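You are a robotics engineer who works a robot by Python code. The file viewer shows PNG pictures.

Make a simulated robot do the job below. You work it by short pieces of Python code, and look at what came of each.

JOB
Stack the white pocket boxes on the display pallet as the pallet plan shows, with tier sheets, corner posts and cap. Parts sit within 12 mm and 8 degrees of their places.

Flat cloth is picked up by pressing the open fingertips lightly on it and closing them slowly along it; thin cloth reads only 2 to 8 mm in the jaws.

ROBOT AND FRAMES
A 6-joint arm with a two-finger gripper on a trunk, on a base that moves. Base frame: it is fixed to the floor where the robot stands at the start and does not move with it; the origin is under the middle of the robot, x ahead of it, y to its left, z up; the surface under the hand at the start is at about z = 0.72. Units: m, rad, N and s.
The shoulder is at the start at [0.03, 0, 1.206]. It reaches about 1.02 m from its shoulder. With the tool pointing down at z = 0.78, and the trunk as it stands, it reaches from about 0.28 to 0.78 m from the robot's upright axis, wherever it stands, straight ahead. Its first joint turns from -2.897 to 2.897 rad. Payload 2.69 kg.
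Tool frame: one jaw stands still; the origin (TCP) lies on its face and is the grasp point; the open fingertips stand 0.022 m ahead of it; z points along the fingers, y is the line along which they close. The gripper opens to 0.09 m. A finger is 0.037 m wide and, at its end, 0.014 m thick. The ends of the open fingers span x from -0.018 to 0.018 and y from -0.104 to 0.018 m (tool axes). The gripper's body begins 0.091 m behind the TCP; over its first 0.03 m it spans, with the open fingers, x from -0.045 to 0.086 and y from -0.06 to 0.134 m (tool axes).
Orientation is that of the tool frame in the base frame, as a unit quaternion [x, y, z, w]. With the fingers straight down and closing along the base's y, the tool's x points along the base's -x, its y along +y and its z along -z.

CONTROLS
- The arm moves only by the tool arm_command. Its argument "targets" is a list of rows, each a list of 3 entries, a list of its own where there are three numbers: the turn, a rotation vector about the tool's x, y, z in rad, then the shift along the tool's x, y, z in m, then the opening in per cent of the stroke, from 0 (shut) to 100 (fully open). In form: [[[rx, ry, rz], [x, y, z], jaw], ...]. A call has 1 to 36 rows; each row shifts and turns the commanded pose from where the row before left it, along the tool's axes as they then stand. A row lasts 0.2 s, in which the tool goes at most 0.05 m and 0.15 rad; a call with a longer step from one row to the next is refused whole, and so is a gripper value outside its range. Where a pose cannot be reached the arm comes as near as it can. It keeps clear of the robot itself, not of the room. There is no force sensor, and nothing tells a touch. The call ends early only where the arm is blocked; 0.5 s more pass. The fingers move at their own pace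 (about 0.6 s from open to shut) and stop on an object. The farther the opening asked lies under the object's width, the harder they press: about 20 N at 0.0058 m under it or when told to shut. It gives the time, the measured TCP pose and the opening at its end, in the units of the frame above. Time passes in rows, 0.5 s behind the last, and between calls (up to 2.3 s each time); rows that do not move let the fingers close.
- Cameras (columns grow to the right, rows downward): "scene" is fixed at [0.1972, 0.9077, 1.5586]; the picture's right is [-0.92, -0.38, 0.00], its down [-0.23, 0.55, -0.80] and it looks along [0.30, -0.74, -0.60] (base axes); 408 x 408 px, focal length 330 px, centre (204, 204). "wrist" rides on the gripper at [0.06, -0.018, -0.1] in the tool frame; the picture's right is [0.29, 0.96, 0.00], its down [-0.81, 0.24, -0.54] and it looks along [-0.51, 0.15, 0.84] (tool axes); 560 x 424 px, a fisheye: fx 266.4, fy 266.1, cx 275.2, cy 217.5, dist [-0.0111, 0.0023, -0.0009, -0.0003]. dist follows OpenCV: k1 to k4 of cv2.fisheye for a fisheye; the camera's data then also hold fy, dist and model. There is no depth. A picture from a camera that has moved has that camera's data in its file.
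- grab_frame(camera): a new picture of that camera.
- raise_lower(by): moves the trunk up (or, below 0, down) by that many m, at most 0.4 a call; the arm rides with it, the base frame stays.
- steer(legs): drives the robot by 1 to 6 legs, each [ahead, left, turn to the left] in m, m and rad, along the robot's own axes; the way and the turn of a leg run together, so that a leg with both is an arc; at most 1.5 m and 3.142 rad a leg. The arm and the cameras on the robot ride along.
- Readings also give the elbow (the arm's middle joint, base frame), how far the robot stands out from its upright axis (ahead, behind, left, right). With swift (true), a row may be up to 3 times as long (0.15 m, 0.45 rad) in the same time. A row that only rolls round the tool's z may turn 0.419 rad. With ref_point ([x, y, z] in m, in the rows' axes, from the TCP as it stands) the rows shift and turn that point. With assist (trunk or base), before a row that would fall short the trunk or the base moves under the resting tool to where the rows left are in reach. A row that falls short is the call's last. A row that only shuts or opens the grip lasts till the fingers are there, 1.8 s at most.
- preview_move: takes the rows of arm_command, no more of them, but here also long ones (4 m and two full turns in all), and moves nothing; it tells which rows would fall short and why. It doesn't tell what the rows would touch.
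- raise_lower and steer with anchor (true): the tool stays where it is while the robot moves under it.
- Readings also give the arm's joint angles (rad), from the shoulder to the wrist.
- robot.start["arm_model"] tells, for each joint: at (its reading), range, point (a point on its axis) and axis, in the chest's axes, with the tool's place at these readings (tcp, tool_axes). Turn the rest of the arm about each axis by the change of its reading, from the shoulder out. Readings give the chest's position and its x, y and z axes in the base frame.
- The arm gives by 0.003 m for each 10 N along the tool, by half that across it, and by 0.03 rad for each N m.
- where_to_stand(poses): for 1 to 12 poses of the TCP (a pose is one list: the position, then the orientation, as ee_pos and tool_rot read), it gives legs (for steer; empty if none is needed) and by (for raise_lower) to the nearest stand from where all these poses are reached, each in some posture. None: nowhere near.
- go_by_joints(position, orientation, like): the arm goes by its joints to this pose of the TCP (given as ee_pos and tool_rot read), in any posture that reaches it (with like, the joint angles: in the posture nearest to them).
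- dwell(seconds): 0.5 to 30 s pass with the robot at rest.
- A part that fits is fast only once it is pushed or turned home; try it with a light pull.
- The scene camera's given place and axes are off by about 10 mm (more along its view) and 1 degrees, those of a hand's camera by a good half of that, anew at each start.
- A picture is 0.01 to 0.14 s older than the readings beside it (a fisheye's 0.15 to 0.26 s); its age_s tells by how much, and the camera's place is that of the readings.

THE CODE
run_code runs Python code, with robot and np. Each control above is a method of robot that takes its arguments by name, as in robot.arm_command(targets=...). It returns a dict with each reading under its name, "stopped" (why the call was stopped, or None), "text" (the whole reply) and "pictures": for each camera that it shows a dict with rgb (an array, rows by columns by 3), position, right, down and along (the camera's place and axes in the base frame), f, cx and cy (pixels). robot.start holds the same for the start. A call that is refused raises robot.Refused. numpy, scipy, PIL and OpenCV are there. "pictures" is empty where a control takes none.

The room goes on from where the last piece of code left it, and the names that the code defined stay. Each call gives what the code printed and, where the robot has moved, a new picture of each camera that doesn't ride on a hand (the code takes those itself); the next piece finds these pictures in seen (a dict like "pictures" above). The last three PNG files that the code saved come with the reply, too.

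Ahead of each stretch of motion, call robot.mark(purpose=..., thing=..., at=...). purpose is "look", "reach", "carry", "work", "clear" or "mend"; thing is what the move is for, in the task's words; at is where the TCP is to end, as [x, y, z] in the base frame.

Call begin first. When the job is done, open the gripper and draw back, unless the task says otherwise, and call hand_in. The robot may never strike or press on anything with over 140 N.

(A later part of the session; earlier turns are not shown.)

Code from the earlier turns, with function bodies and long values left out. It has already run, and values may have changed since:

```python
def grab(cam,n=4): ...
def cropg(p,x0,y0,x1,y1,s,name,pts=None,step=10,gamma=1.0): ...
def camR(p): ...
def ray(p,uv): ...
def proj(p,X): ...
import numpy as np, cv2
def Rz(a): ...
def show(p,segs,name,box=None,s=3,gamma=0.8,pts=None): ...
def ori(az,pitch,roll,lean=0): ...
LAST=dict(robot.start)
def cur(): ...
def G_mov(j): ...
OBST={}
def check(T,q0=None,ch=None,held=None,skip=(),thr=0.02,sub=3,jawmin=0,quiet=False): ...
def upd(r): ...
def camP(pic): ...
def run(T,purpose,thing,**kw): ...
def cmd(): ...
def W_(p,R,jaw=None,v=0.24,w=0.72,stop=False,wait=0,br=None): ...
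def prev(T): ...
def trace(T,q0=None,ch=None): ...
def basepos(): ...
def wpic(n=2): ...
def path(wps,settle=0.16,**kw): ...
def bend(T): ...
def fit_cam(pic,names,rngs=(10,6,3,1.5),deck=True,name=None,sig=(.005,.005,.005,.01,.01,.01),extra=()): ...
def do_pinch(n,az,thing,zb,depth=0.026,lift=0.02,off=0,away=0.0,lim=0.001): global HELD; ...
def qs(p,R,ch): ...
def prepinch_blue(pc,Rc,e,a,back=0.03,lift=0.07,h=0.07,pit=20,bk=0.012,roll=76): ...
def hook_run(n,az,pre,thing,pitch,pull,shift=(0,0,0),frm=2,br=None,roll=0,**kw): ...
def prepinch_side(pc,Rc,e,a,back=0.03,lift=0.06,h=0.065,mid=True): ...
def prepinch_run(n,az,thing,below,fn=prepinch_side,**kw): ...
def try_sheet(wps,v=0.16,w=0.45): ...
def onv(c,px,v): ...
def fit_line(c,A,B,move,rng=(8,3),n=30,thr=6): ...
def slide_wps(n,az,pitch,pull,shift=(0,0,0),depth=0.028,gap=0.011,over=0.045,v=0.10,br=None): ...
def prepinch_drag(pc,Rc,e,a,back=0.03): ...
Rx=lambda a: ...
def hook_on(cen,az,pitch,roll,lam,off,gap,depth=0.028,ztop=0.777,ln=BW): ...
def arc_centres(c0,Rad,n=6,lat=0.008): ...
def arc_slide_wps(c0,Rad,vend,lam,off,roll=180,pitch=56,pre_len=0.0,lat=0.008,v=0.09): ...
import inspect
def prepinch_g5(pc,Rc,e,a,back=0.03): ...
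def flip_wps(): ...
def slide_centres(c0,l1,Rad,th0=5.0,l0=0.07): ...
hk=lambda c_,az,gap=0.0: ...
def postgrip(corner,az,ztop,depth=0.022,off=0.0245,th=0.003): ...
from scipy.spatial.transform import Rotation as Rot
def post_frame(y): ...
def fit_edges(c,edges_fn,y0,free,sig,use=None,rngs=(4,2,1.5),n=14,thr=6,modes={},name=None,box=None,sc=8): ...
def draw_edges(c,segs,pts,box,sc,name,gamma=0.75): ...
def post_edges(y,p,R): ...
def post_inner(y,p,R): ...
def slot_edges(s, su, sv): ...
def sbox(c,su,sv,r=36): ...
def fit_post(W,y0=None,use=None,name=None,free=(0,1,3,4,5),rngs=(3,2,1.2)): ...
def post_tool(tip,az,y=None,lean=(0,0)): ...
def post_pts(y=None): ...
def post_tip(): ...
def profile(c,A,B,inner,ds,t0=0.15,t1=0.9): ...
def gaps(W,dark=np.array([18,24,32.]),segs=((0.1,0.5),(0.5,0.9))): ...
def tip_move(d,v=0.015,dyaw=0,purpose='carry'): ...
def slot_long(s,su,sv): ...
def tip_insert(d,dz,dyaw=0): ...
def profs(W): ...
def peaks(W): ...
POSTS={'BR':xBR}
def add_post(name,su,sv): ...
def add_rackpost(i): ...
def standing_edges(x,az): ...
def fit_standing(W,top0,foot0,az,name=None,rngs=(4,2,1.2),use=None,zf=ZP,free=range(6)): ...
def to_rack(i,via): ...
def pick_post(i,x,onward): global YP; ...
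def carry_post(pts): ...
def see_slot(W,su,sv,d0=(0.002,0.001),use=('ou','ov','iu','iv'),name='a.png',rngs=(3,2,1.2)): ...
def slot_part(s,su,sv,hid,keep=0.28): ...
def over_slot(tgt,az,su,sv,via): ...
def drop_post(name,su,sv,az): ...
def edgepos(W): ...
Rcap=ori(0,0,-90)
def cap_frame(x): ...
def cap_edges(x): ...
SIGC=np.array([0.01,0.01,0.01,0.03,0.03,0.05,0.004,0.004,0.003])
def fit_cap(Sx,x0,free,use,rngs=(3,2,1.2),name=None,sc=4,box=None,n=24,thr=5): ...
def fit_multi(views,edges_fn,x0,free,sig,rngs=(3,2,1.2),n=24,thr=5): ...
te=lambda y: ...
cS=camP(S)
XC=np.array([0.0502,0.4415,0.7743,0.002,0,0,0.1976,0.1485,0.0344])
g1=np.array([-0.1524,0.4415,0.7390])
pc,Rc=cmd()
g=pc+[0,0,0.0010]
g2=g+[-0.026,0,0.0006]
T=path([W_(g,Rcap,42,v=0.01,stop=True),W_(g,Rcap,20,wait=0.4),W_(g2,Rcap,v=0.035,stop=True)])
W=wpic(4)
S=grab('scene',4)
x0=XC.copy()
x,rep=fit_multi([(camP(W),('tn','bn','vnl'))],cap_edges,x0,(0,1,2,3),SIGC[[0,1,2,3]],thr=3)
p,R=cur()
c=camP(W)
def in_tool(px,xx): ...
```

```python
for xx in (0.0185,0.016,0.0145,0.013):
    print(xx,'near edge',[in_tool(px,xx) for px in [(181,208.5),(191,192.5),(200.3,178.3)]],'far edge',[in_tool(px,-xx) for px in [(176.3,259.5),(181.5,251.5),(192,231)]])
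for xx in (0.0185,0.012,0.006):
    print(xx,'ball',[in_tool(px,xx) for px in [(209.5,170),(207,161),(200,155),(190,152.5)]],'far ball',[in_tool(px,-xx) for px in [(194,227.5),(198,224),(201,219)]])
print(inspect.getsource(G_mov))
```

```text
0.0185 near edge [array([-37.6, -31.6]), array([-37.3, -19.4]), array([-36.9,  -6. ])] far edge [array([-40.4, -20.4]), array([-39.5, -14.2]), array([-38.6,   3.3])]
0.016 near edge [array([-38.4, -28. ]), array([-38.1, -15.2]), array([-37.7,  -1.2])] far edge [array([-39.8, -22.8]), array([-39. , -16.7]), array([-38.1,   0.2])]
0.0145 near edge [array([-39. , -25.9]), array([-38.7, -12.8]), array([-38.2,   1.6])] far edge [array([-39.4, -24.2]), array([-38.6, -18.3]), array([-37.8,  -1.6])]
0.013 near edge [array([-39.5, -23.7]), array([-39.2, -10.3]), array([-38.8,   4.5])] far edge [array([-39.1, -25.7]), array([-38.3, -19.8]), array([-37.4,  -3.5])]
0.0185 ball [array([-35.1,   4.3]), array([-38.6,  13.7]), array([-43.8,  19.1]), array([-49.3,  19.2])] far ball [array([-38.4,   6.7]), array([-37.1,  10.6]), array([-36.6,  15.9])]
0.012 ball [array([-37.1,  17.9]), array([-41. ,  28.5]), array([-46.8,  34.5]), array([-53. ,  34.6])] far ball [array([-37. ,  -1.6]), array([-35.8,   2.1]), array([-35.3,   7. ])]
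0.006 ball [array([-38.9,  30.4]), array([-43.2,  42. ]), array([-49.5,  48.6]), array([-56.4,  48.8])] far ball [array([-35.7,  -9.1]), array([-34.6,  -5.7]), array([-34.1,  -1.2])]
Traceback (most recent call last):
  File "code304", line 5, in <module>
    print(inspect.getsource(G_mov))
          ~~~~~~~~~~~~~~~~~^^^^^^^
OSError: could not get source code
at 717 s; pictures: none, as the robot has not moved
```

```python
pc,Rc=cmd(); PU=8.5; Rup=ori(0,-PU,-90); print(Rup.round(3))
skirt=np.array([-0.1725-0.011+0.003,0.4402,0.7399])   # inner lower edge of the near skirt after the pull
at=lambda zb,pitch,dz:(skirt+[0,0,dz]-ori(0,-pitch,-90)[:,2]*zb,ori(0,-pitch,-90))
g3=pc+[-0.011,0,0]
w=[W_(g3,Rcap,v=0.03,stop=True),W_(g3,Rcap,52,wait=0.45),W_(*at(0.0075,0.5,-0.0014),v=0.015),W_(*at(-0.008,4.5,-0.0014),v=0.035),W_(*at(-0.023,PU,-0.0012),v=0.03),W_(*at(-0.023,PU,0.0),46,v=0.01,stop=True),W_(*at(-0.023,PU,0.0),0,wait=0.4)]
T=path(w); print(len(T[0])); run(T,'reach','cap'); upd(robot.dwell(seconds=0.5)); W=wpic(4); S=grab('scene',4); print(LAST['width'],cur()[0])
xs=fit_cap(S,[0.0251-0.011,0.4398,0.774,0,0,0,0.199,0.1492,0.0346],(0,1,3),('tf','tl','tr','bl','vfl'),name='s.png',sc=4)
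cropg(W,130,100,340,330,5,'a.png',gamma=0.7)
```

```text
[[ 0.     0.148  0.989]
 [-1.     0.     0.   ]
 [-0.    -0.989  0.148]]
22
at [-0.1592  0.442   0.7439] err mm [-1.4  1.8  0.6] rot err deg [-0.14 -0.36 -0.13] width 0.0293 t 722.1
0.0293 [-0.1594  0.4408  0.7435]
cap [0.0133 0.4397 0.774 ] yaw 0.12 roll 0.00 droop 0.00 [0.199  0.1492 0.0346] {'tf': (24, 0.04), 'tl': (24, -0.07), 'tr': (24, 0.01), 'bl': (22, -0.05), 'vfl': (21, -0.49)}
at 723 s; pictures: scene, s.png, a.png
```

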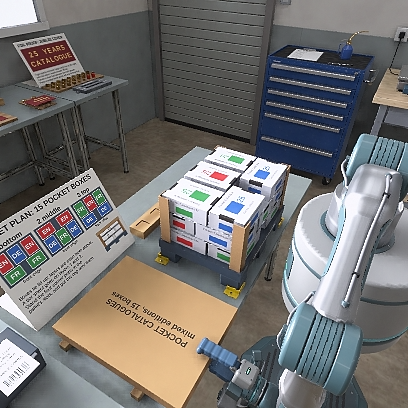

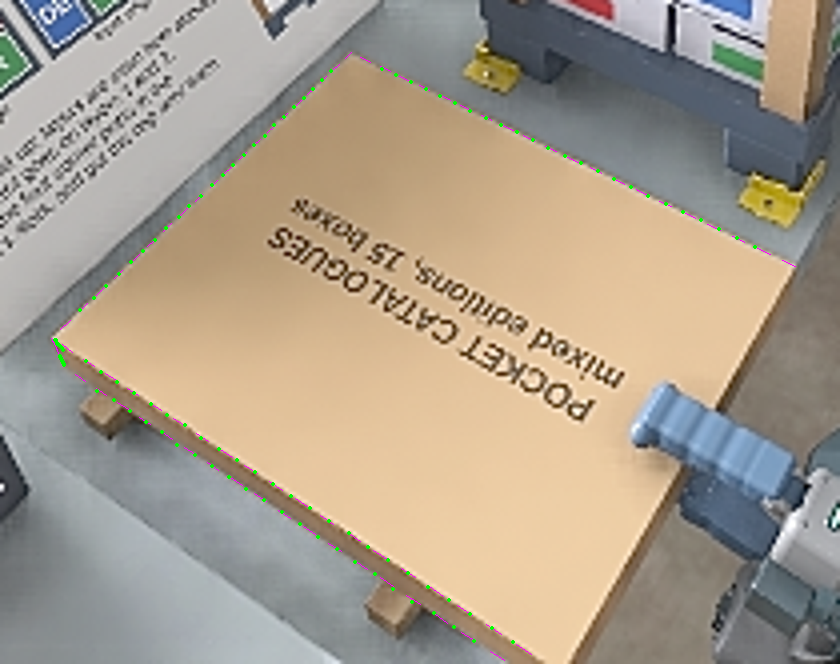

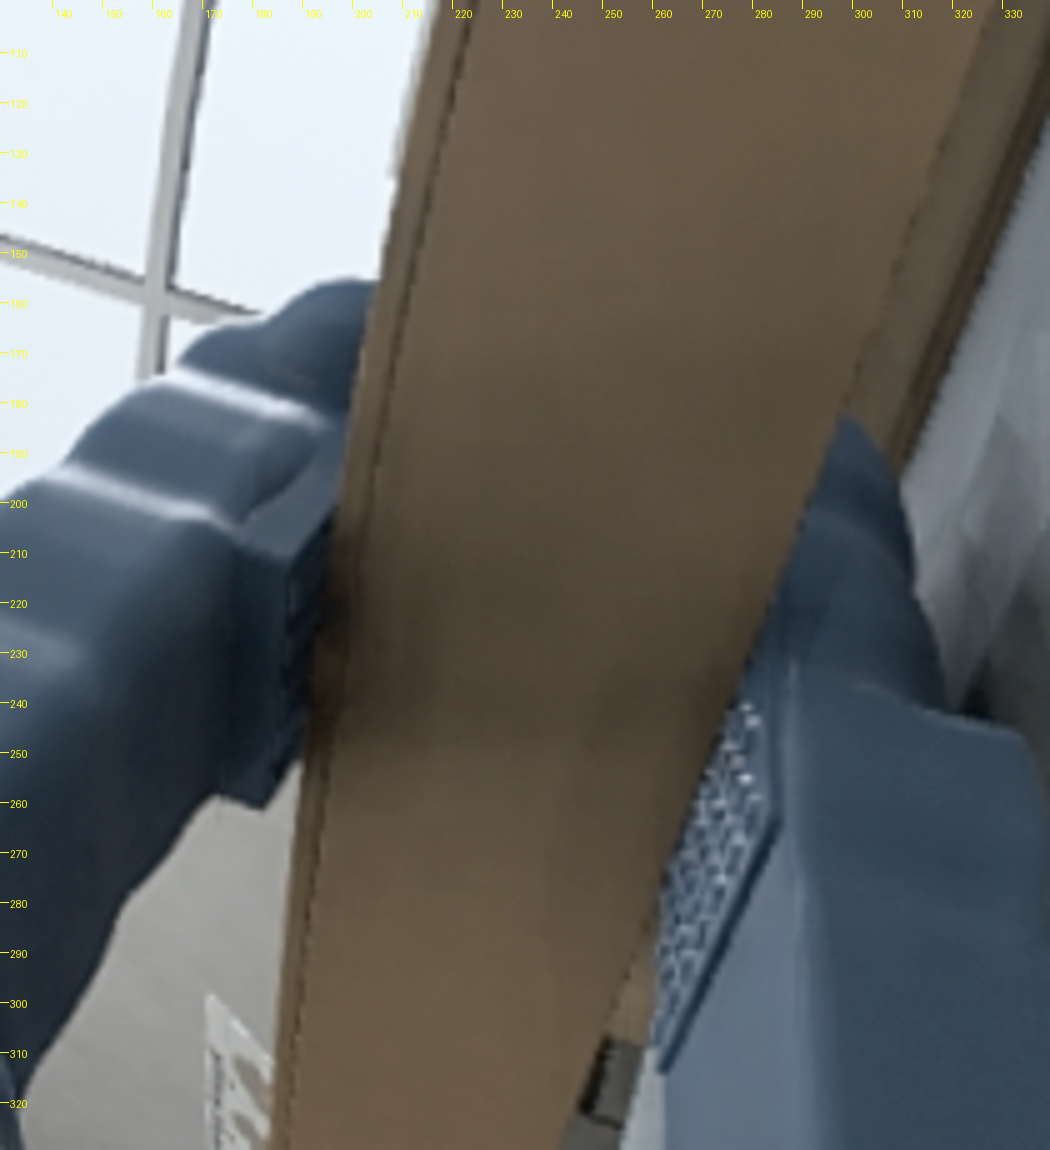

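```python
def cap_in_hand(x):
    p,R=cur(); o,Q=cap_frame(x); return R.T@(o-p),R.T@Q
def cap_from_hand(H,pr=None,size=None):
    p,R=cur() if pr is None else pr; o=p+R@H[0]; Q=R@H[1]; yaw=np.arctan2(Q[1,0],Q[0,0]); rv=Rot.from_matrix(Rz(-yaw)@Q).as_rotvec()
    return np.r_[o,yaw,rv[0],rv[1],(xs[6:9] if size is None else size)]
CH0=cap_in_hand(xs); print(CH0)
Wg0=W
pc,Rc=cmd(); T=path([W_(pc+[0,0,0.012],Rc,v=0.03),W_(pc+[-0.003,0,0.04],Rc,v=0.05)]); run(T,'carry','cap')
S=grab('scene',3); W=wpic(2); print(LAST['width'])
x1=fit_cap(S,cap_from_hand(CH0),(0,1,2,3,4,5),('tf','tl','tr','tn','bl','vfl'),rngs=(8,5,3,1.5),name='s.png',sc=4); print('expected',cap_from_hand(CH0)[:3],np.degrees(cap_from_hand(CH0)[3:6]))
cropg(W,130,100,340,330,5,'a.png',gamma=0.7)
```

```text
(array([ 0.0009, -0.0037,  0.1753]), array([[-0.0036, -1.    ,  0.0026],
       [ 0.1534, -0.0031, -0.9882],
       [ 0.9882, -0.0031,  0.1534]]))
at [-0.1619  0.4403  0.7846] err mm [ 0.6 -0.6  1.1] rot err deg [-0.12  0.39 -0.18] width 0.0286 t 724.5
0.0286
cap [0.0115 0.4387 0.8039] yaw 0.30 roll -0.63 droop 1.58 [0.199  0.1492 0.0346] {'tn': (24, -0.02), 'tf': (24, 0.43), 'tl': (24, 0.02), 'tr': (24, -0.05), 'bl': (24, -0.06), 'vfl': (23, -0.77)}
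expected [0.0113 0.4383 0.8121] [ 0.0737 -0.008   0.7624]
at 725 s; pictures: scene, s.png, a.png
```

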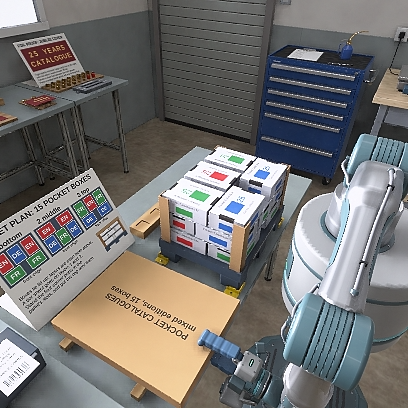

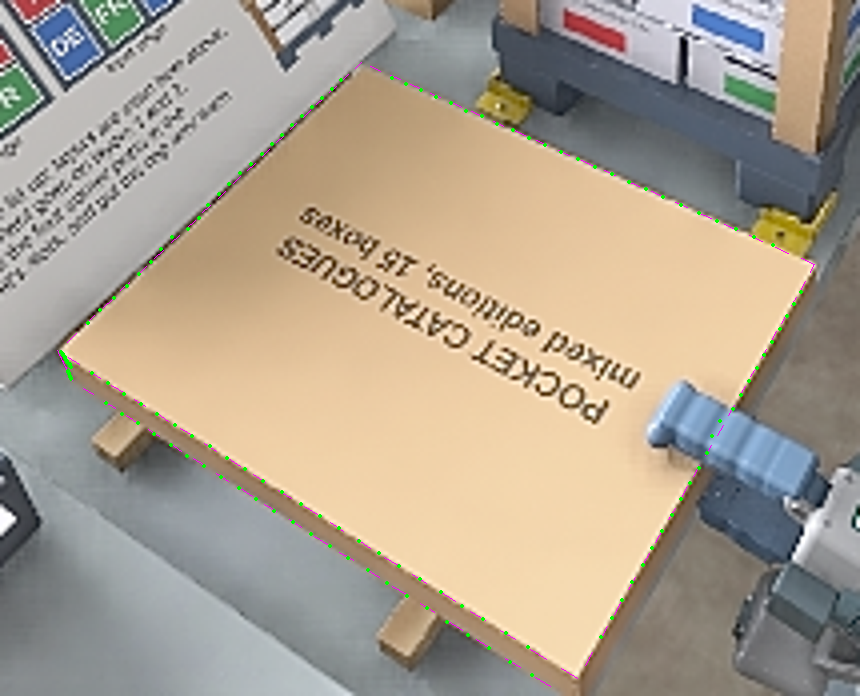

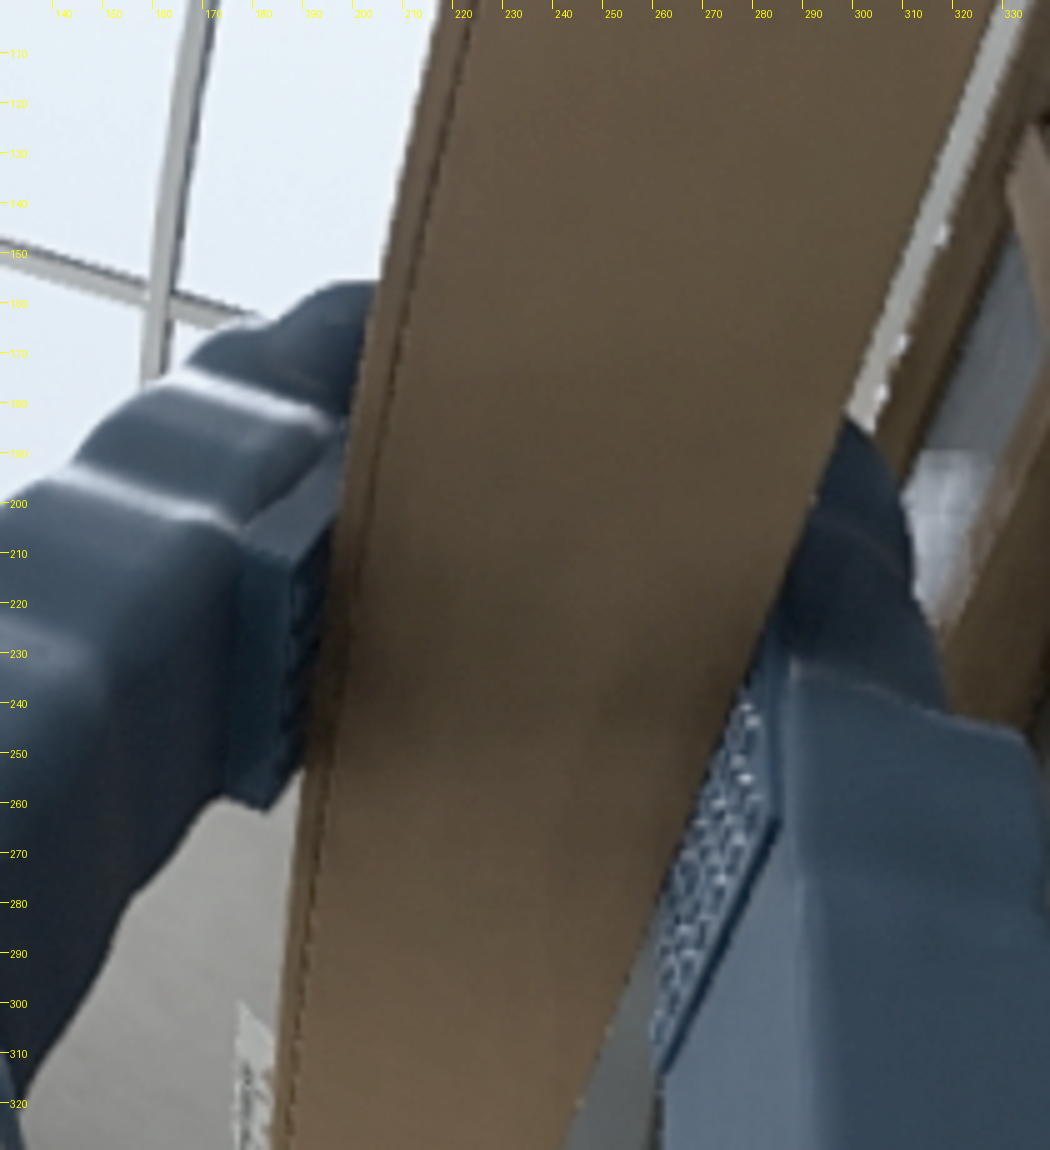

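```python
def cap_pivot_fn(H,pr):
    # y: extra droop, roll, yaw about the grip, shift (3) in the tool frame
    piv=np.array([0,0,-0.023])
    def f(y):
        Qh=Rot.from_rotvec([-y[0],y[2],y[1]]).as_matrix(); return cap_from_hand((piv+Qh@(H[0]-piv)+y[3:6],Qh@H[1]),pr)
    return f
def fit_held_cap(Sx,y0=np.zeros(6),use=('tf','tl','tr','tn','bl'),free=(0,1,2),rngs=(6,3,1.5),name=None,sc=4):
    f=cap_pivot_fn(CH0,cur()); c=camP(Sx); E=cap_edges(f(y0)); q=proj(c,np.array([e for k in E for e in E[k]]))
    bx=(max(0,q[:,0].min()-12),max(0,q[:,1].min()-12),min(408,q[:,0].max()+12),min(408,q[:,1].max()+30))
    y,rep=fit_edges(c,lambda y:cap_edges(f(y)),y0,free,np.array([0.1,0.03,0.03,0.003,0.003,0.003])[list(free)],use=use,rngs=rngs,n=24,thr=5,name=name,box=bx,sc=sc)
    x=f(y); print('in-hand deg',np.degrees(y[:3]).round(2),(y[3:]*1000).round(1),'cap',x[:3],'yaw %.2f roll %.2f droop %.2f'%tuple(np.degrees(x[3:6])),rep); return y,x
y1,x1=fit_held_cap(S,np.array([0.03,0,0,0,0,0]))
upd(robot.dwell(seconds=2.0)); S=grab('scene',3); y2,x2=fit_held_cap(S,y1,name='s.png'); print(LAST['width'],LAST['time'])
```

```text
in-hand deg [ 1.26 -0.01 -0.5 ] [0. 0. 0.] cap [0.012  0.44   0.8077] yaw 0.56 roll -0.08 droop 2.03 {'tn': (24, -0.71), 'tf': (24, -0.0), 'tl': (24, -0.12), 'tr': (24, -0.19), 'bl': (23, 0.02)}
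in-hand deg [ 1.35  0.   -0.41] [0. 0. 0.] cap [0.0119 0.4404 0.8081] yaw 0.43 roll -0.02 droop 2.06 {'tn': (24, -0.67), 'tf': (24, -0.03), 'tl': (24, -0.08), 'tr': (24, -0.15), 'bl': (23, 0.08)}
0.0286 726.5
at 727 s; pictures: scene, s.png
```

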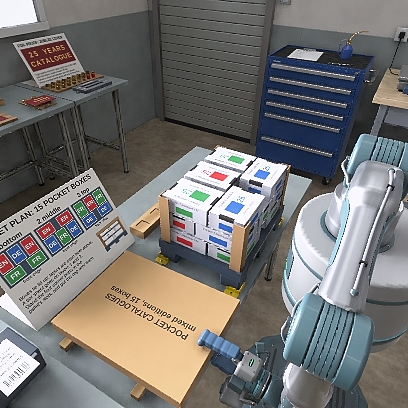

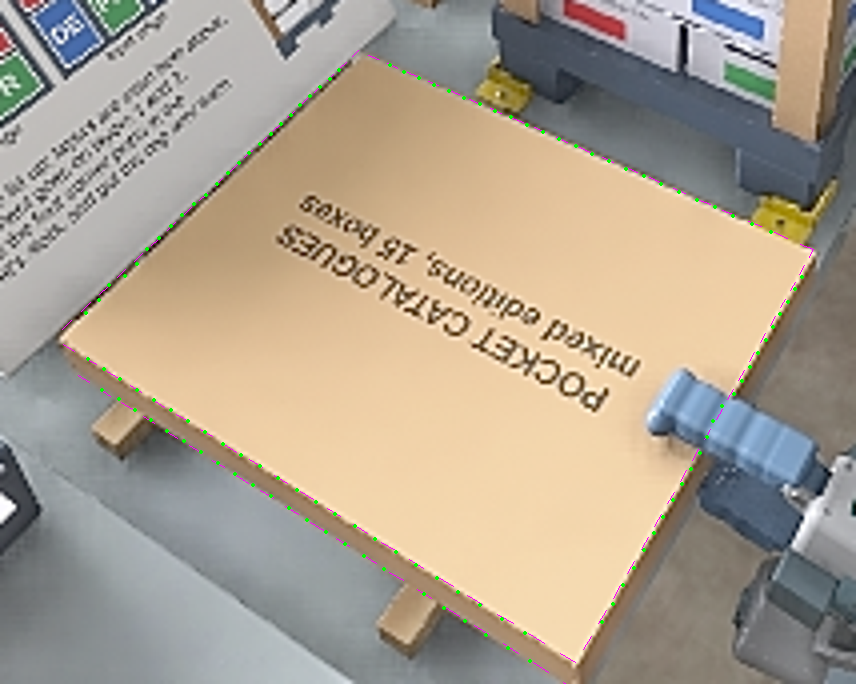

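```python
CH=cap_in_hand(np.r_[x2[:6],xs[6:9]])
# keep the yaw measured on the battens, take only the droop from the lifted fit
yh=np.array([y2[0],0,0,0,0,0]); CH=cap_in_hand(cap_pivot_fn(CH0,cur())(yh))
def cap_tool(o,az,droop=0.0,roll=0.0,H=None):
    H=CH if H is None else H; Q=Rz(np.radians(az))@Rot.from_rotvec([np.radians(roll),np.radians(droop),0]).as_matrix(); R=Q@H[1].T
    return np.array(o)-R@H[0],R
def cap_pts(H=None):
    H=CH if H is None else H; a,b,h=xs[6:9]; P_=[]
    for t in np.linspace(-1,1,17):
        for k in (0,1): P_+= [(t*a,-b,-k*h),(t*a,b,-k*h),(-a,t*b,-k*h),(a,t*b,-k*h)]
    return H[0]+np.array(P_)@H[1].T
OBST.pop('cap',None)
cw=[((0.014,0.441,0.87),0,-0.5,0.10),((0.02,0.44,0.97),-2,-1.5,0.14),((0.032,0.42,1.05),-11,-2,0.15),((0.052,0.33,1.07),-32,-2,0.16),((0.046,0.18,1.07),-59,-2,0.16),((0.015,0.055,1.062),-82,-1.5,0.14),((0.001,0.008,1.052),-90,-1,0.08),((0,0.0,1.048),-90,-0.7,0.03)]
T=path([W_(*cap_tool(o,az,dr),v=v,w=0.38) for o,az,dr,v in cw],sm=0.5); check(T,held=cap_pts(),jawmin=34); print(prev(T),bend(T))
b=np.array(basepos()[:2]); Rs=[r.as_matrix() if hasattr(r,'as_matrix') else r for r in T[1]]
print('nearest to the drum axis',min(np.linalg.norm((p+cap_pts()@R.T)[:,:2]-b,axis=1).min() for p,R in zip(T[0],Rs)))
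trace(T)
```

```text
rows 34 unreachable rows [] limit margins [1.43 0.38 0.48 1.33 0.12 1.13] max dq/row [0.05 0.07 0.06 0.04 0.01 0.06] q end [-0.5   1.16  1.79 -0.97  1.87  1.41]
  near: fix-g1 13mm@33, fix-b2 16mm@33
every row is in reach 0
nearest to the drum axis 0.27961201110593753
0 [-0.162  0.44   0.784] az 0 pitch -9 [-1.44  1.68  1.74 -1.53  1.71  1.86] 0
1 [-0.162  0.441  0.788] az -0 pitch -9 [-1.43  1.68  1.75 -1.53  1.72  1.86] 0
2 [-0.161  0.441  0.8  ] az -0 pitch -9 [-1.43  1.65  1.78 -1.53  1.72  1.87] 0
3 [-0.16   0.442  0.818] az -0 pitch -10 [-1.43  1.62  1.82 -1.53  1.74  1.87] 0
4 [-0.158  0.443  0.839] az -0 pitch -10 [-1.42  1.57  1.87 -1.53  1.75  1.87] 0
5 [-0.157  0.444  0.863] az -1 pitch -11 [-1.41  1.52  1.92 -1.53  1.75  1.87] 0
6 [-0.155  0.445  0.89 ] az -1 pitch -11 [-1.41  1.45  1.97 -1.52  1.76  1.86] 0
7 [-0.153  0.447  0.917] az -2 pitch -11 [-1.4   1.38  2.02 -1.52  1.76  1.84] 0
8 [-0.149  0.448  0.945] az -4 pitch -12 [-1.39  1.31  2.06 -1.51  1.76  1.81] 0
9 [-0.144  0.451  0.973] az -6 pitch -12 [-1.38  1.24  2.08 -1.48  1.76  1.76] 0
10 [-0.138  0.452  0.998] az -10 pitch -12 [-1.36  1.18  2.09 -1.45  1.77  1.7 ] 0
11 [-0.131  0.45   1.014] az -14 pitch -12 [-1.33  1.14  2.08 -1.42  1.77  1.65] 0
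12 [-0.123  0.444  1.02 ] az -18 pitch -12 [-1.3   1.12  2.06 -1.39  1.77  1.61] 0
13 [-0.114  0.438  1.024] az -22 pitch -12 [-1.27  1.11  2.03 -1.35  1.78  1.57] 0
14 [-0.105  0.432  1.028] az -26 pitch -12 [-1.24  1.11  2.   -1.32  1.79  1.54] 0
15 [-0.097  0.424  1.032] az -30 pitch -12 [-1.21  1.1   1.98 -1.29  1.8   1.51] 0
16 [-0.089  0.413  1.034] az -34 pitch -12 [-1.17  1.1   1.96 -1.25  1.81  1.49] 0
17 [-0.08   0.4    1.034] az -39 pitch -12 [-1.13  1.1   1.94 -1.22  1.81  1.48] 0
18 [-0.072  0.385  1.034] az -43 pitch -12 [-1.09  1.11  1.93 -1.19  1.82  1.47] 0
19 [-0.064  0.37   1.034] az -47 pitch -12 [-1.05  1.11  1.91 -1.16  1.83  1.46] 0
20 [-0.056  0.356  1.034] az -51 pitch -12 [-1.01  1.11  1.9  -1.14  1.84  1.45] 0
21 [-0.049  0.341  1.034] az -55 pitch -12 [-0.96  1.11  1.88 -1.11  1.85  1.43] 0
22 [-0.041  0.325  1.034] az -60 pitch -12 [-0.92  1.12  1.87 -1.09  1.85  1.43] 0
23 [-0.034  0.307  1.033] az -64 pitch -12 [-0.87  1.12  1.85 -1.07  1.86  1.42] 0
24 [-0.028  0.289  1.032] az -68 pitch -12 [-0.82  1.13  1.85 -1.04  1.86  1.42] 0
25 [-0.022  0.27   1.03 ] az -72 pitch -12 [-0.76  1.13  1.83 -1.02  1.87  1.41] 0
26 [-0.016  0.251  1.029] az -76 pitch -12 [-0.71  1.14  1.82 -1.01  1.88  1.41] 0
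27 [-0.01   0.233  1.028] az -80 pitch -12 [-0.66  1.14  1.81 -0.99  1.88  1.4 ] 0
28 [-0.006  0.216  1.026] az -84 pitch -12 [-0.61  1.15  1.79 -0.98  1.88  1.4 ] 0
29 [-0.002  0.201  1.023] az -86 pitch -11 [-0.57  1.15  1.79 -0.97  1.88  1.4 ] 0
30 [0.001 0.188 1.02 ] az -89 pitch -11 [-0.54  1.16  1.78 -0.97  1.88  1.4 ] 0
31 [0.002 0.178 1.018] az -90 pitch -11 [-0.51  1.16  1.78 -0.97  1.88  1.4 ] 0
32 [0.002 0.174 1.017] az -90 pitch -11 [-0.51  1.16  1.78 -0.97  1.87  1.4 ] 0
33 [0.001 0.172 1.016] az -90 pitch -11 [-0.5   1.16  1.79 -0.97  1.87  1.41] 0
34 [0.001 0.172 1.016] az -90 pitch -11 [-0.5   1.16  1.79 -0.97  1.87  1.41] 0
at 727 s; pictures: scene
```

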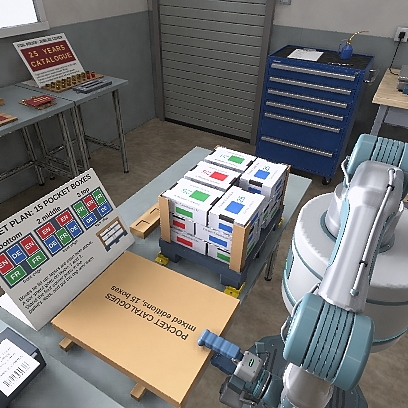

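```python
run(T,'carry','cap'); S=grab('scene',5); W=wpic(3); print(LAST['width'])
y3,x3=fit_held_cap(S,yh,use=('tf','tl','tr','tn','br','bn'),name='s.png',sc=6); show(W,[],'a.png')
```

```text
at [0.0041 0.1736 1.0155] err mm [ 2.6  1.2 -0.4] rot err deg [-0.13  0.29 -0.15] width 0.0286 t 733.5
0.0286
in-hand deg [ 2.79  0.41 -0.75] [0. 0. 0.] cap [0.0045 0.0008 1.0423] yaw -89.32 roll 0.06 droop 0.66 {'tn': (22, -0.29), 'tf': (11, -0.14), 'tl': (6, 0.07), 'tr': (21, -0.07), 'bn': (15, -0.22), 'br': (22, 0.08)}
at 733 s; pictures: scene, s.png, a.png
```

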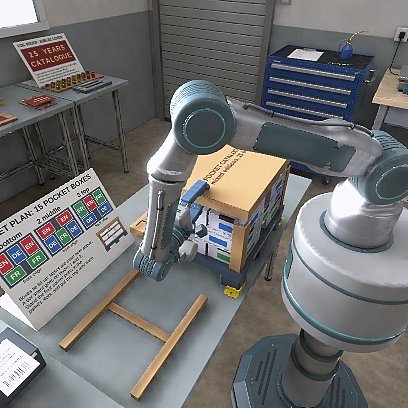

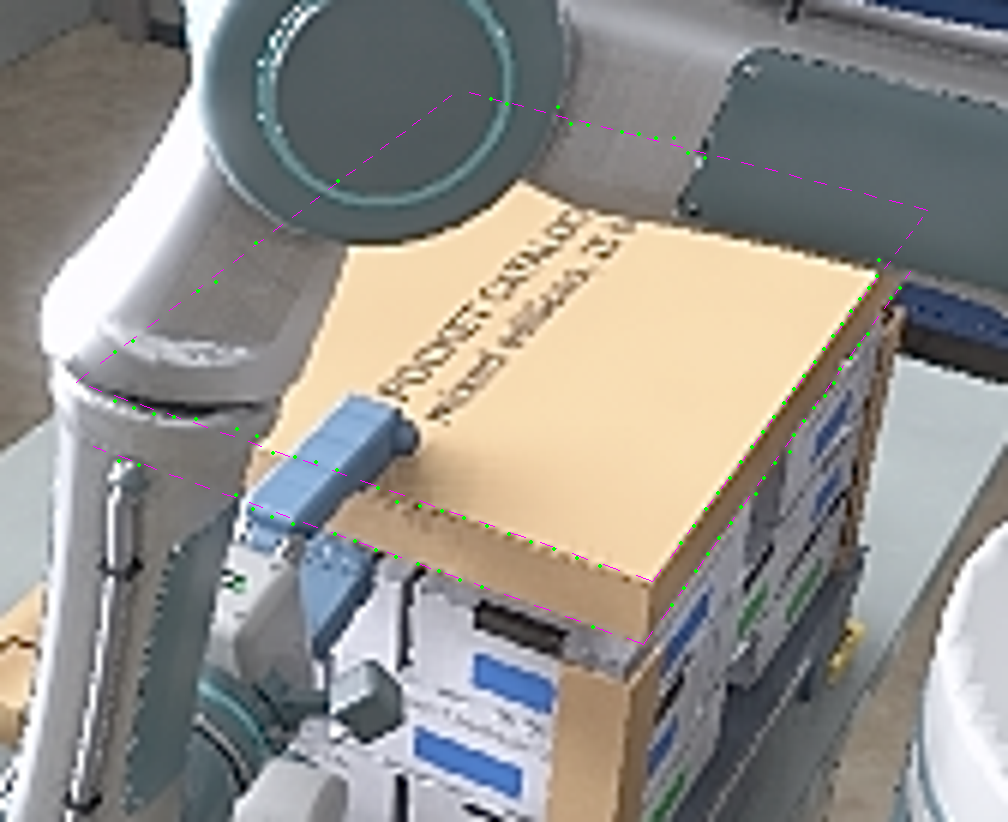

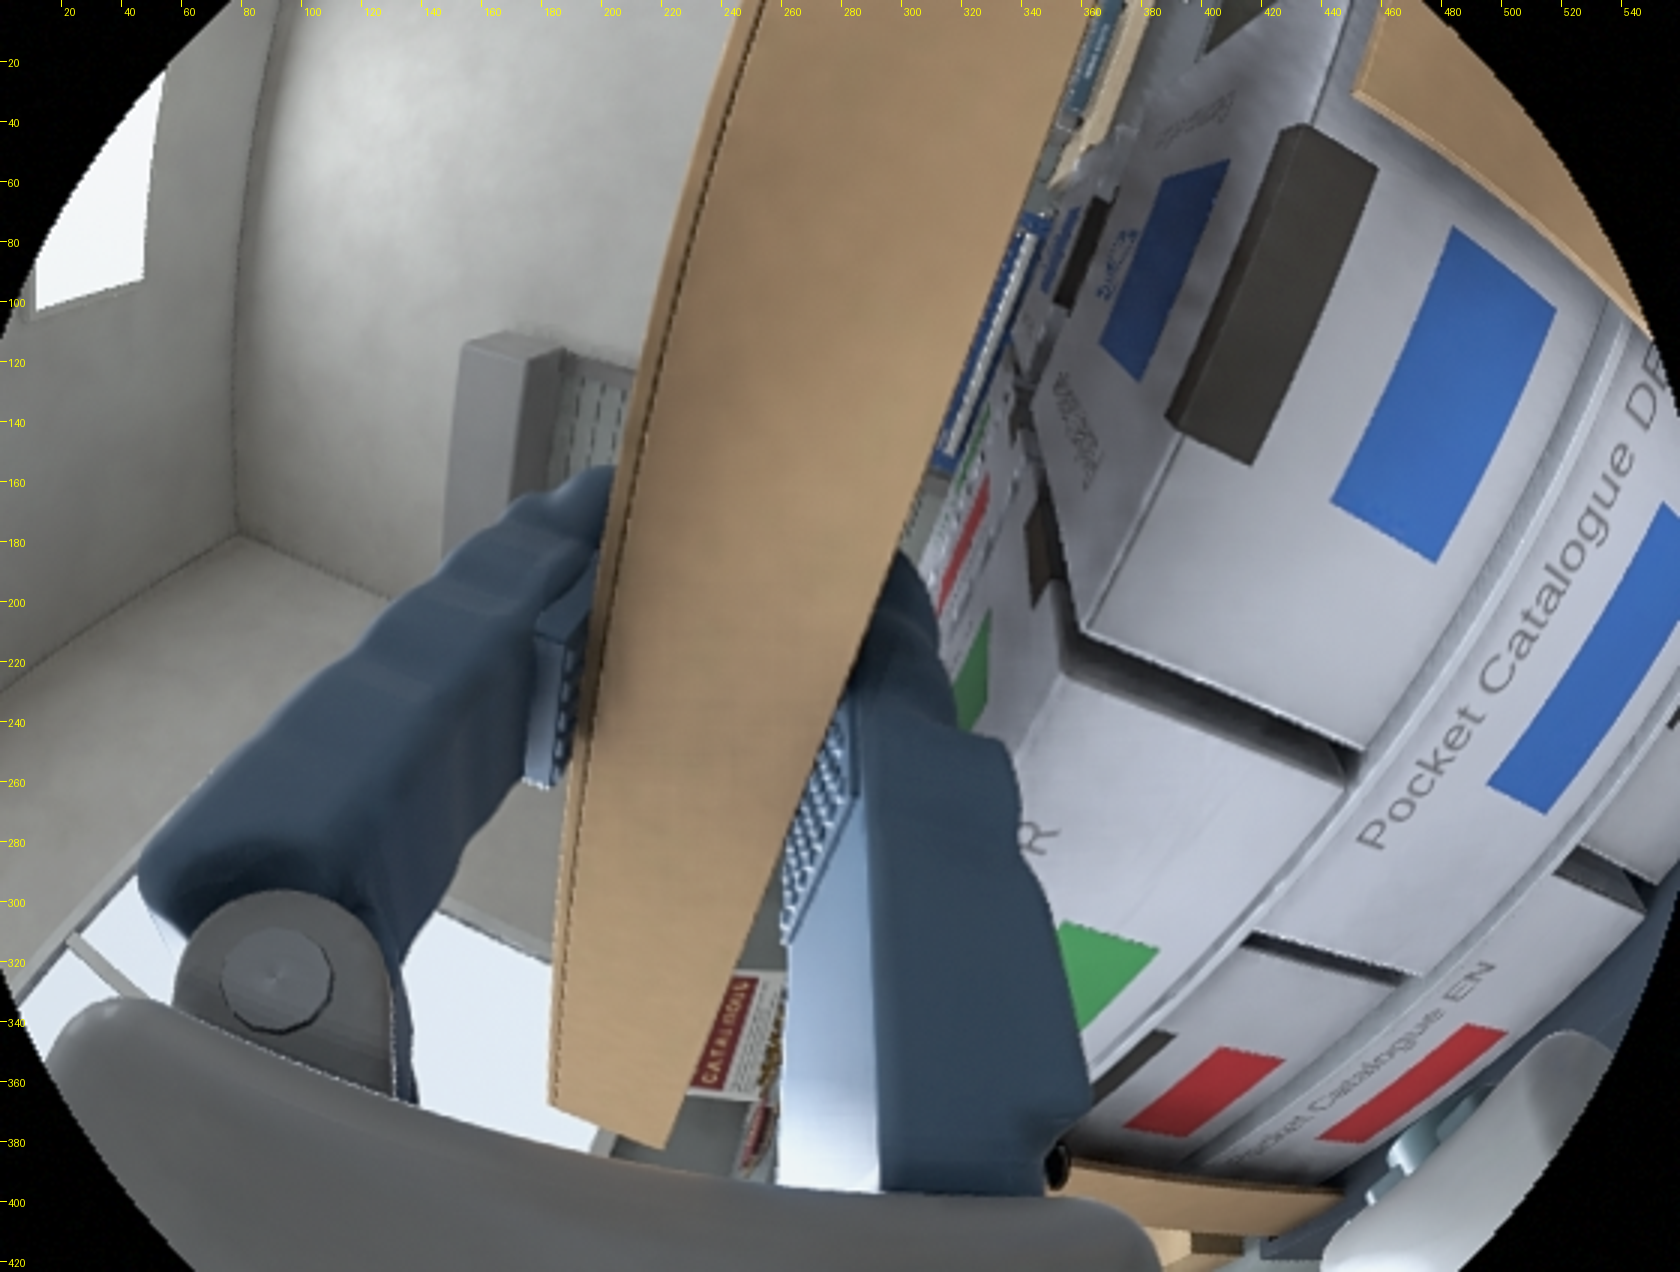

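```python
W_h=W; S_h=S
def sub(e,a,b): return (e[0]+(e[1]-e[0])*a,e[0]+(e[1]-e[0])*b)
def cap_vis(x,far=0.76):
    E=cap_edges(x); return dict(tr=sub(E['tr'],0,far),br=sub(E['br'],0,far),tn=sub(E['tn'],0,0.45),bn=sub(E['bn'],0,0.42),vnr=E['vnr'])
def post_front(y):
    # outer corner lines of the two front posts and their free edges; y: du at FL, du at FR, dv at FL
    a=POSTS['FL']; b=POSTS['FR']; L_=lambda x,du,dv:(np.array([x[0]+du,x[1]+dv,0.973]),np.array([x[0]+du+(x[3]-x[0])*0.6,x[1]+dv+(x[4]-x[1])*0.6,0.87]))
    return dict(FLc=L_(a,y[0],y[2]),FLb=L_(a,y[0]+0.0357,y[2]),FLa=L_(a,y[0],y[2]-0.0357),FRc=L_(b,y[1],0),FLtop=(np.array([a[0]+y[0],a[1]+y[2],0.976]),np.array([a[0]+y[0]+0.0357,a[1]+y[2],0.976])))
cS=camP(S)
yp,rep=fit_edges(cS,post_front,[0,0,0],(0,1),(0.004,0.004),use=('FLc','FLb','FLa','FRc'),rngs=(1.5,1.2),n=16,name='b.png',box=(215,150,300,275),sc=9); print('posts as the scene camera sees them',yp*1000,rep)
f=cap_pivot_fn(CH0,cur())
y4,rep=fit_edges(cS,lambda y:cap_vis(f(y)),np.r_[y3[0],0,0,0,0,0],(0,2,3,5),(0.03,0.02,0.004,0.004),rngs=(3,1.5,1.2),n=24,name='s.png',box=(195,150,300,235),sc=9); x4=f(y4)
print(np.degrees(y4[:3]).round(2),y4[3:]*1000,x4[:3],np.degrees(x4[3:6]).round(2),rep); E=cap_edges(x4); print('front edge top',E['tr'],'bottom',E['br'])
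# wrist: change of the near face in the hand since the grip
def near_face_fit(Wx,pr,droop):
    g=cap_pivot_fn(CH0,pr); y,rep=fit_multi([(camP(Wx),('tn','bn','vnl'))],lambda y:cap_edges(g(y)),np.r_[droop,0,0,0,0,0],(1,2,3,4,5),(0.03,0.03,0.004,0.004,0.004),rngs=(5,3,1.5),n=40,thr=3); print(np.degrees(y[:3]).round(2),(y[3:]*1000).round(2),rep); return y
def pose_of(Wx):
    c=camP(Wx); c0=camP(W_h); p0,R0=cur(); Rc0=camR(c0); Rcx=camR(c); R=Rcx@Rc0.T@R0; return c['position']-R@(R0.T@(c0['position']-p0)),R
ya=near_face_fit(Wg0,pose_of(Wg0),0.0); yb=near_face_fit(W_h,cur(),y4[0])
```

```text
posts as the scene camera sees them [-1.016 -1.163  0.   ] {'FLc': (16, 0.17), 'FLb': (16, -0.1), 'FLa': (11, -0.57), 'FRc': (16, 0.01)}
[ 1.53  0.   -0.43] [ 0.7934  0.     -0.5291] [0.0026 0.0021 1.0465] [-89.7  -0.3  -0.6] {'tr': (24, -0.03), 'br': (22, -0.04), 'tn': (24, -0.03), 'bn': (15, 0.03), 'vnr': (22, -0.06)}
front edge top (array([-0.1476,  0.2003,  1.0452]), array([-0.1455, -0.1977,  1.0493])) bottom (array([-0.1478,  0.1999,  1.0106]), array([-0.1457, -0.198 ,  1.0147]))
[ 0.   -0.25 -0.11] [-0.01 -0.2   2.  ] {(0, 'tn'): (26, 0.0), (0, 'bn'): (25, 0.01)}
[ 1.53 -0.25 -0.34] [-0.02 -0.13  1.51] {(0, 'tn'): (25, -0.03), (0, 'bn'): (25, 0.01)}
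at 733 s; pictures: b.png, s.png
```

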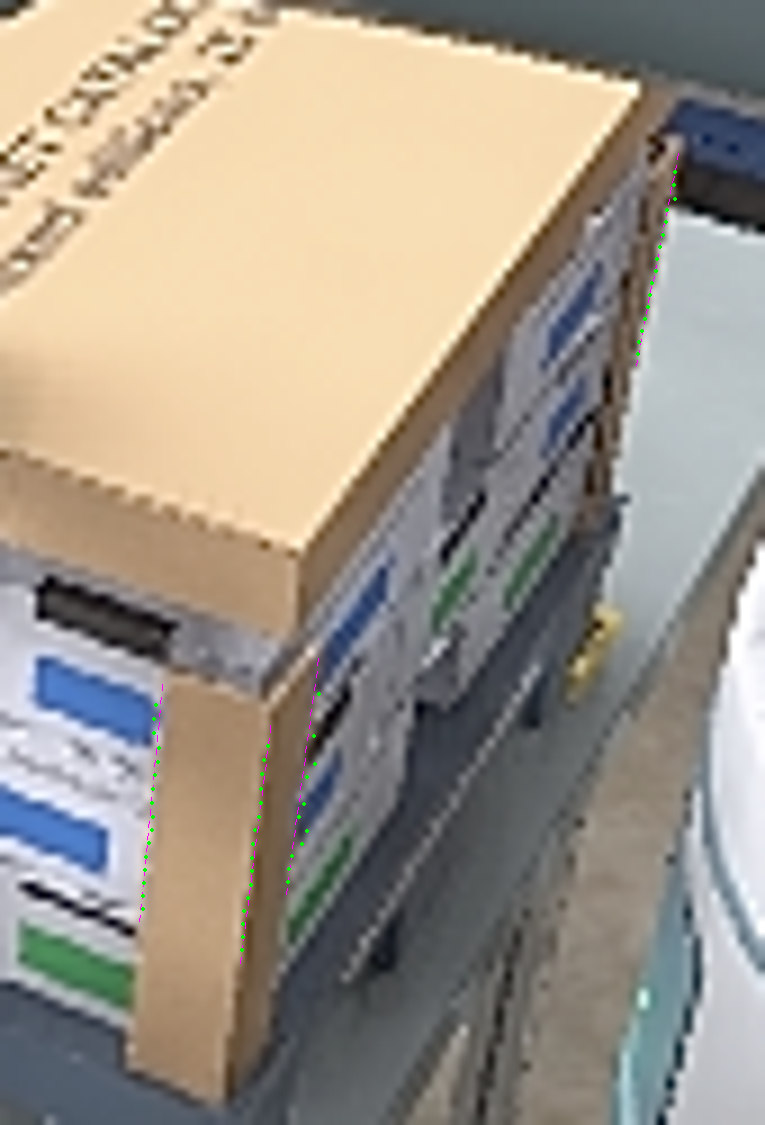

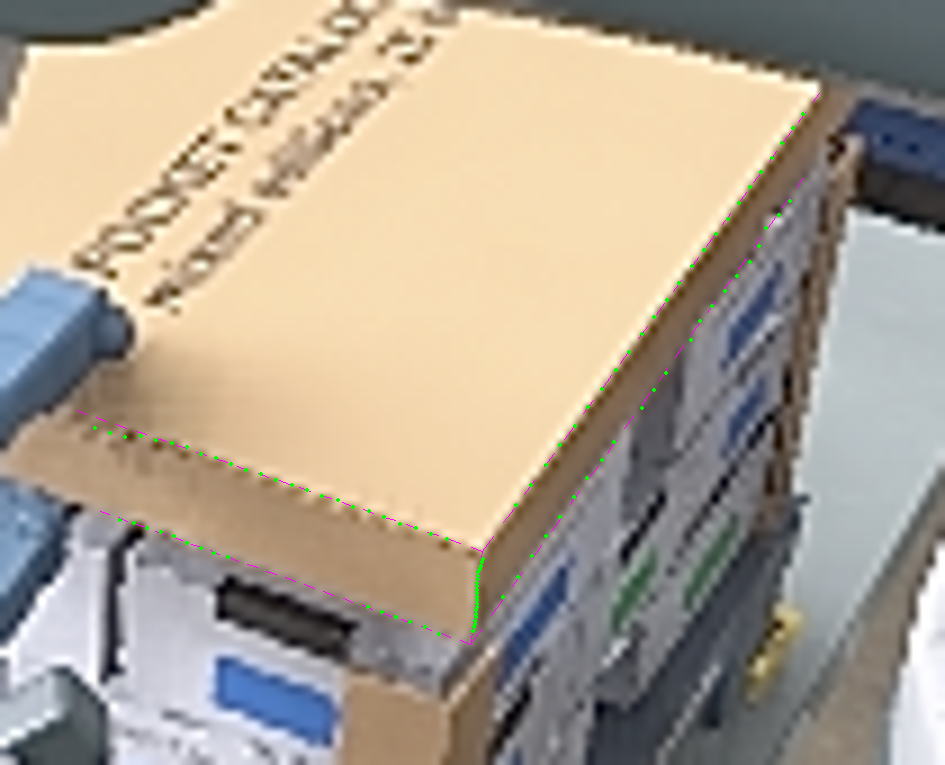

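```python
CH=cap_in_hand(x4)
def cap_at(vn,zn,droop,u=0.0002,az=-89.93):
    # vn,zn: outer lower edge of the near skirt
    Q=Rz(np.radians(az))@Rot.from_rotvec([0,np.radians(droop),0]).as_matrix(); o=np.array([u,vn,zn])-Q@np.array([-xs[6],0,-xs[8]]); o[0]=u
    return cap_tool(o,az,droop)
T=path([W_(*cap_at(0.192,1.006,1.0),v=0.03,w=0.1),W_(*cap_at(0.192,1.0035,2.4),v=0.02,w=0.06)],sm=0.3); check(T,jawmin=34); print(len(T[0]))
run(T,'carry','cap'); upd(robot.dwell(seconds=0.5)); S=grab('scene',5); W=wpic(3)
def cap_check(S,name='s.png',free=(0,2,3,5),far=0.76):
    global CH0
    f=cap_pivot_fn(CH,cur()); y,rep=fit_edges(camP(S),lambda y:cap_vis(f(y),far),np.zeros(6),free,np.array((0.005,0.02,0.02,0.004,0.004,0.004))[list(free)],rngs=(2.5,1.5,1.2),n=24,name=name,box=(195,145,300,240),sc=9); x=f(y); E=cap_edges(x)
    print(np.degrees(y[:3]).round(2),y[3:]*1000,x[:3],np.degrees(x[3:6]).round(2),rep); print('front skirt foot',E['br']); return y,x
y5,x5=cap_check(S); show(W,[],'a.png')
```

```text
rows 6 unreachable rows [] limit margins [2.36 0.9  0.76 1.89 0.14 1.59] max dq/row [0.01 0.   0.01 0.   0.02 0.01] q end [-0.49  1.15  1.8  -0.96  1.82  1.41]
  near: fix-g1 7mm@2, fix-b2 11mm@2
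7
at [0.0012 0.1658 1.0073] err mm [-0.9  0.7  0.1] rot err deg [-0.01 -0.05  0.18] width 0.0286 t 734.9
[0.12 0.   0.46] [-0.9385  0.     -0.0963] [-0.0011 -0.0077  1.0298] [-90.31   0.12   2.35] {'tr': (24, -0.04), 'br': (16, 0.17), 'tn': (24, 0.0), 'bn': (15, 0.01), 'vnr': (24, -0.01)}
front skirt foot (array([-0.1492,  0.1934,  1.0031]), array([-0.1513, -0.2043,  0.9868]))
at 735 s; pictures: scene, s.png, a.png
```

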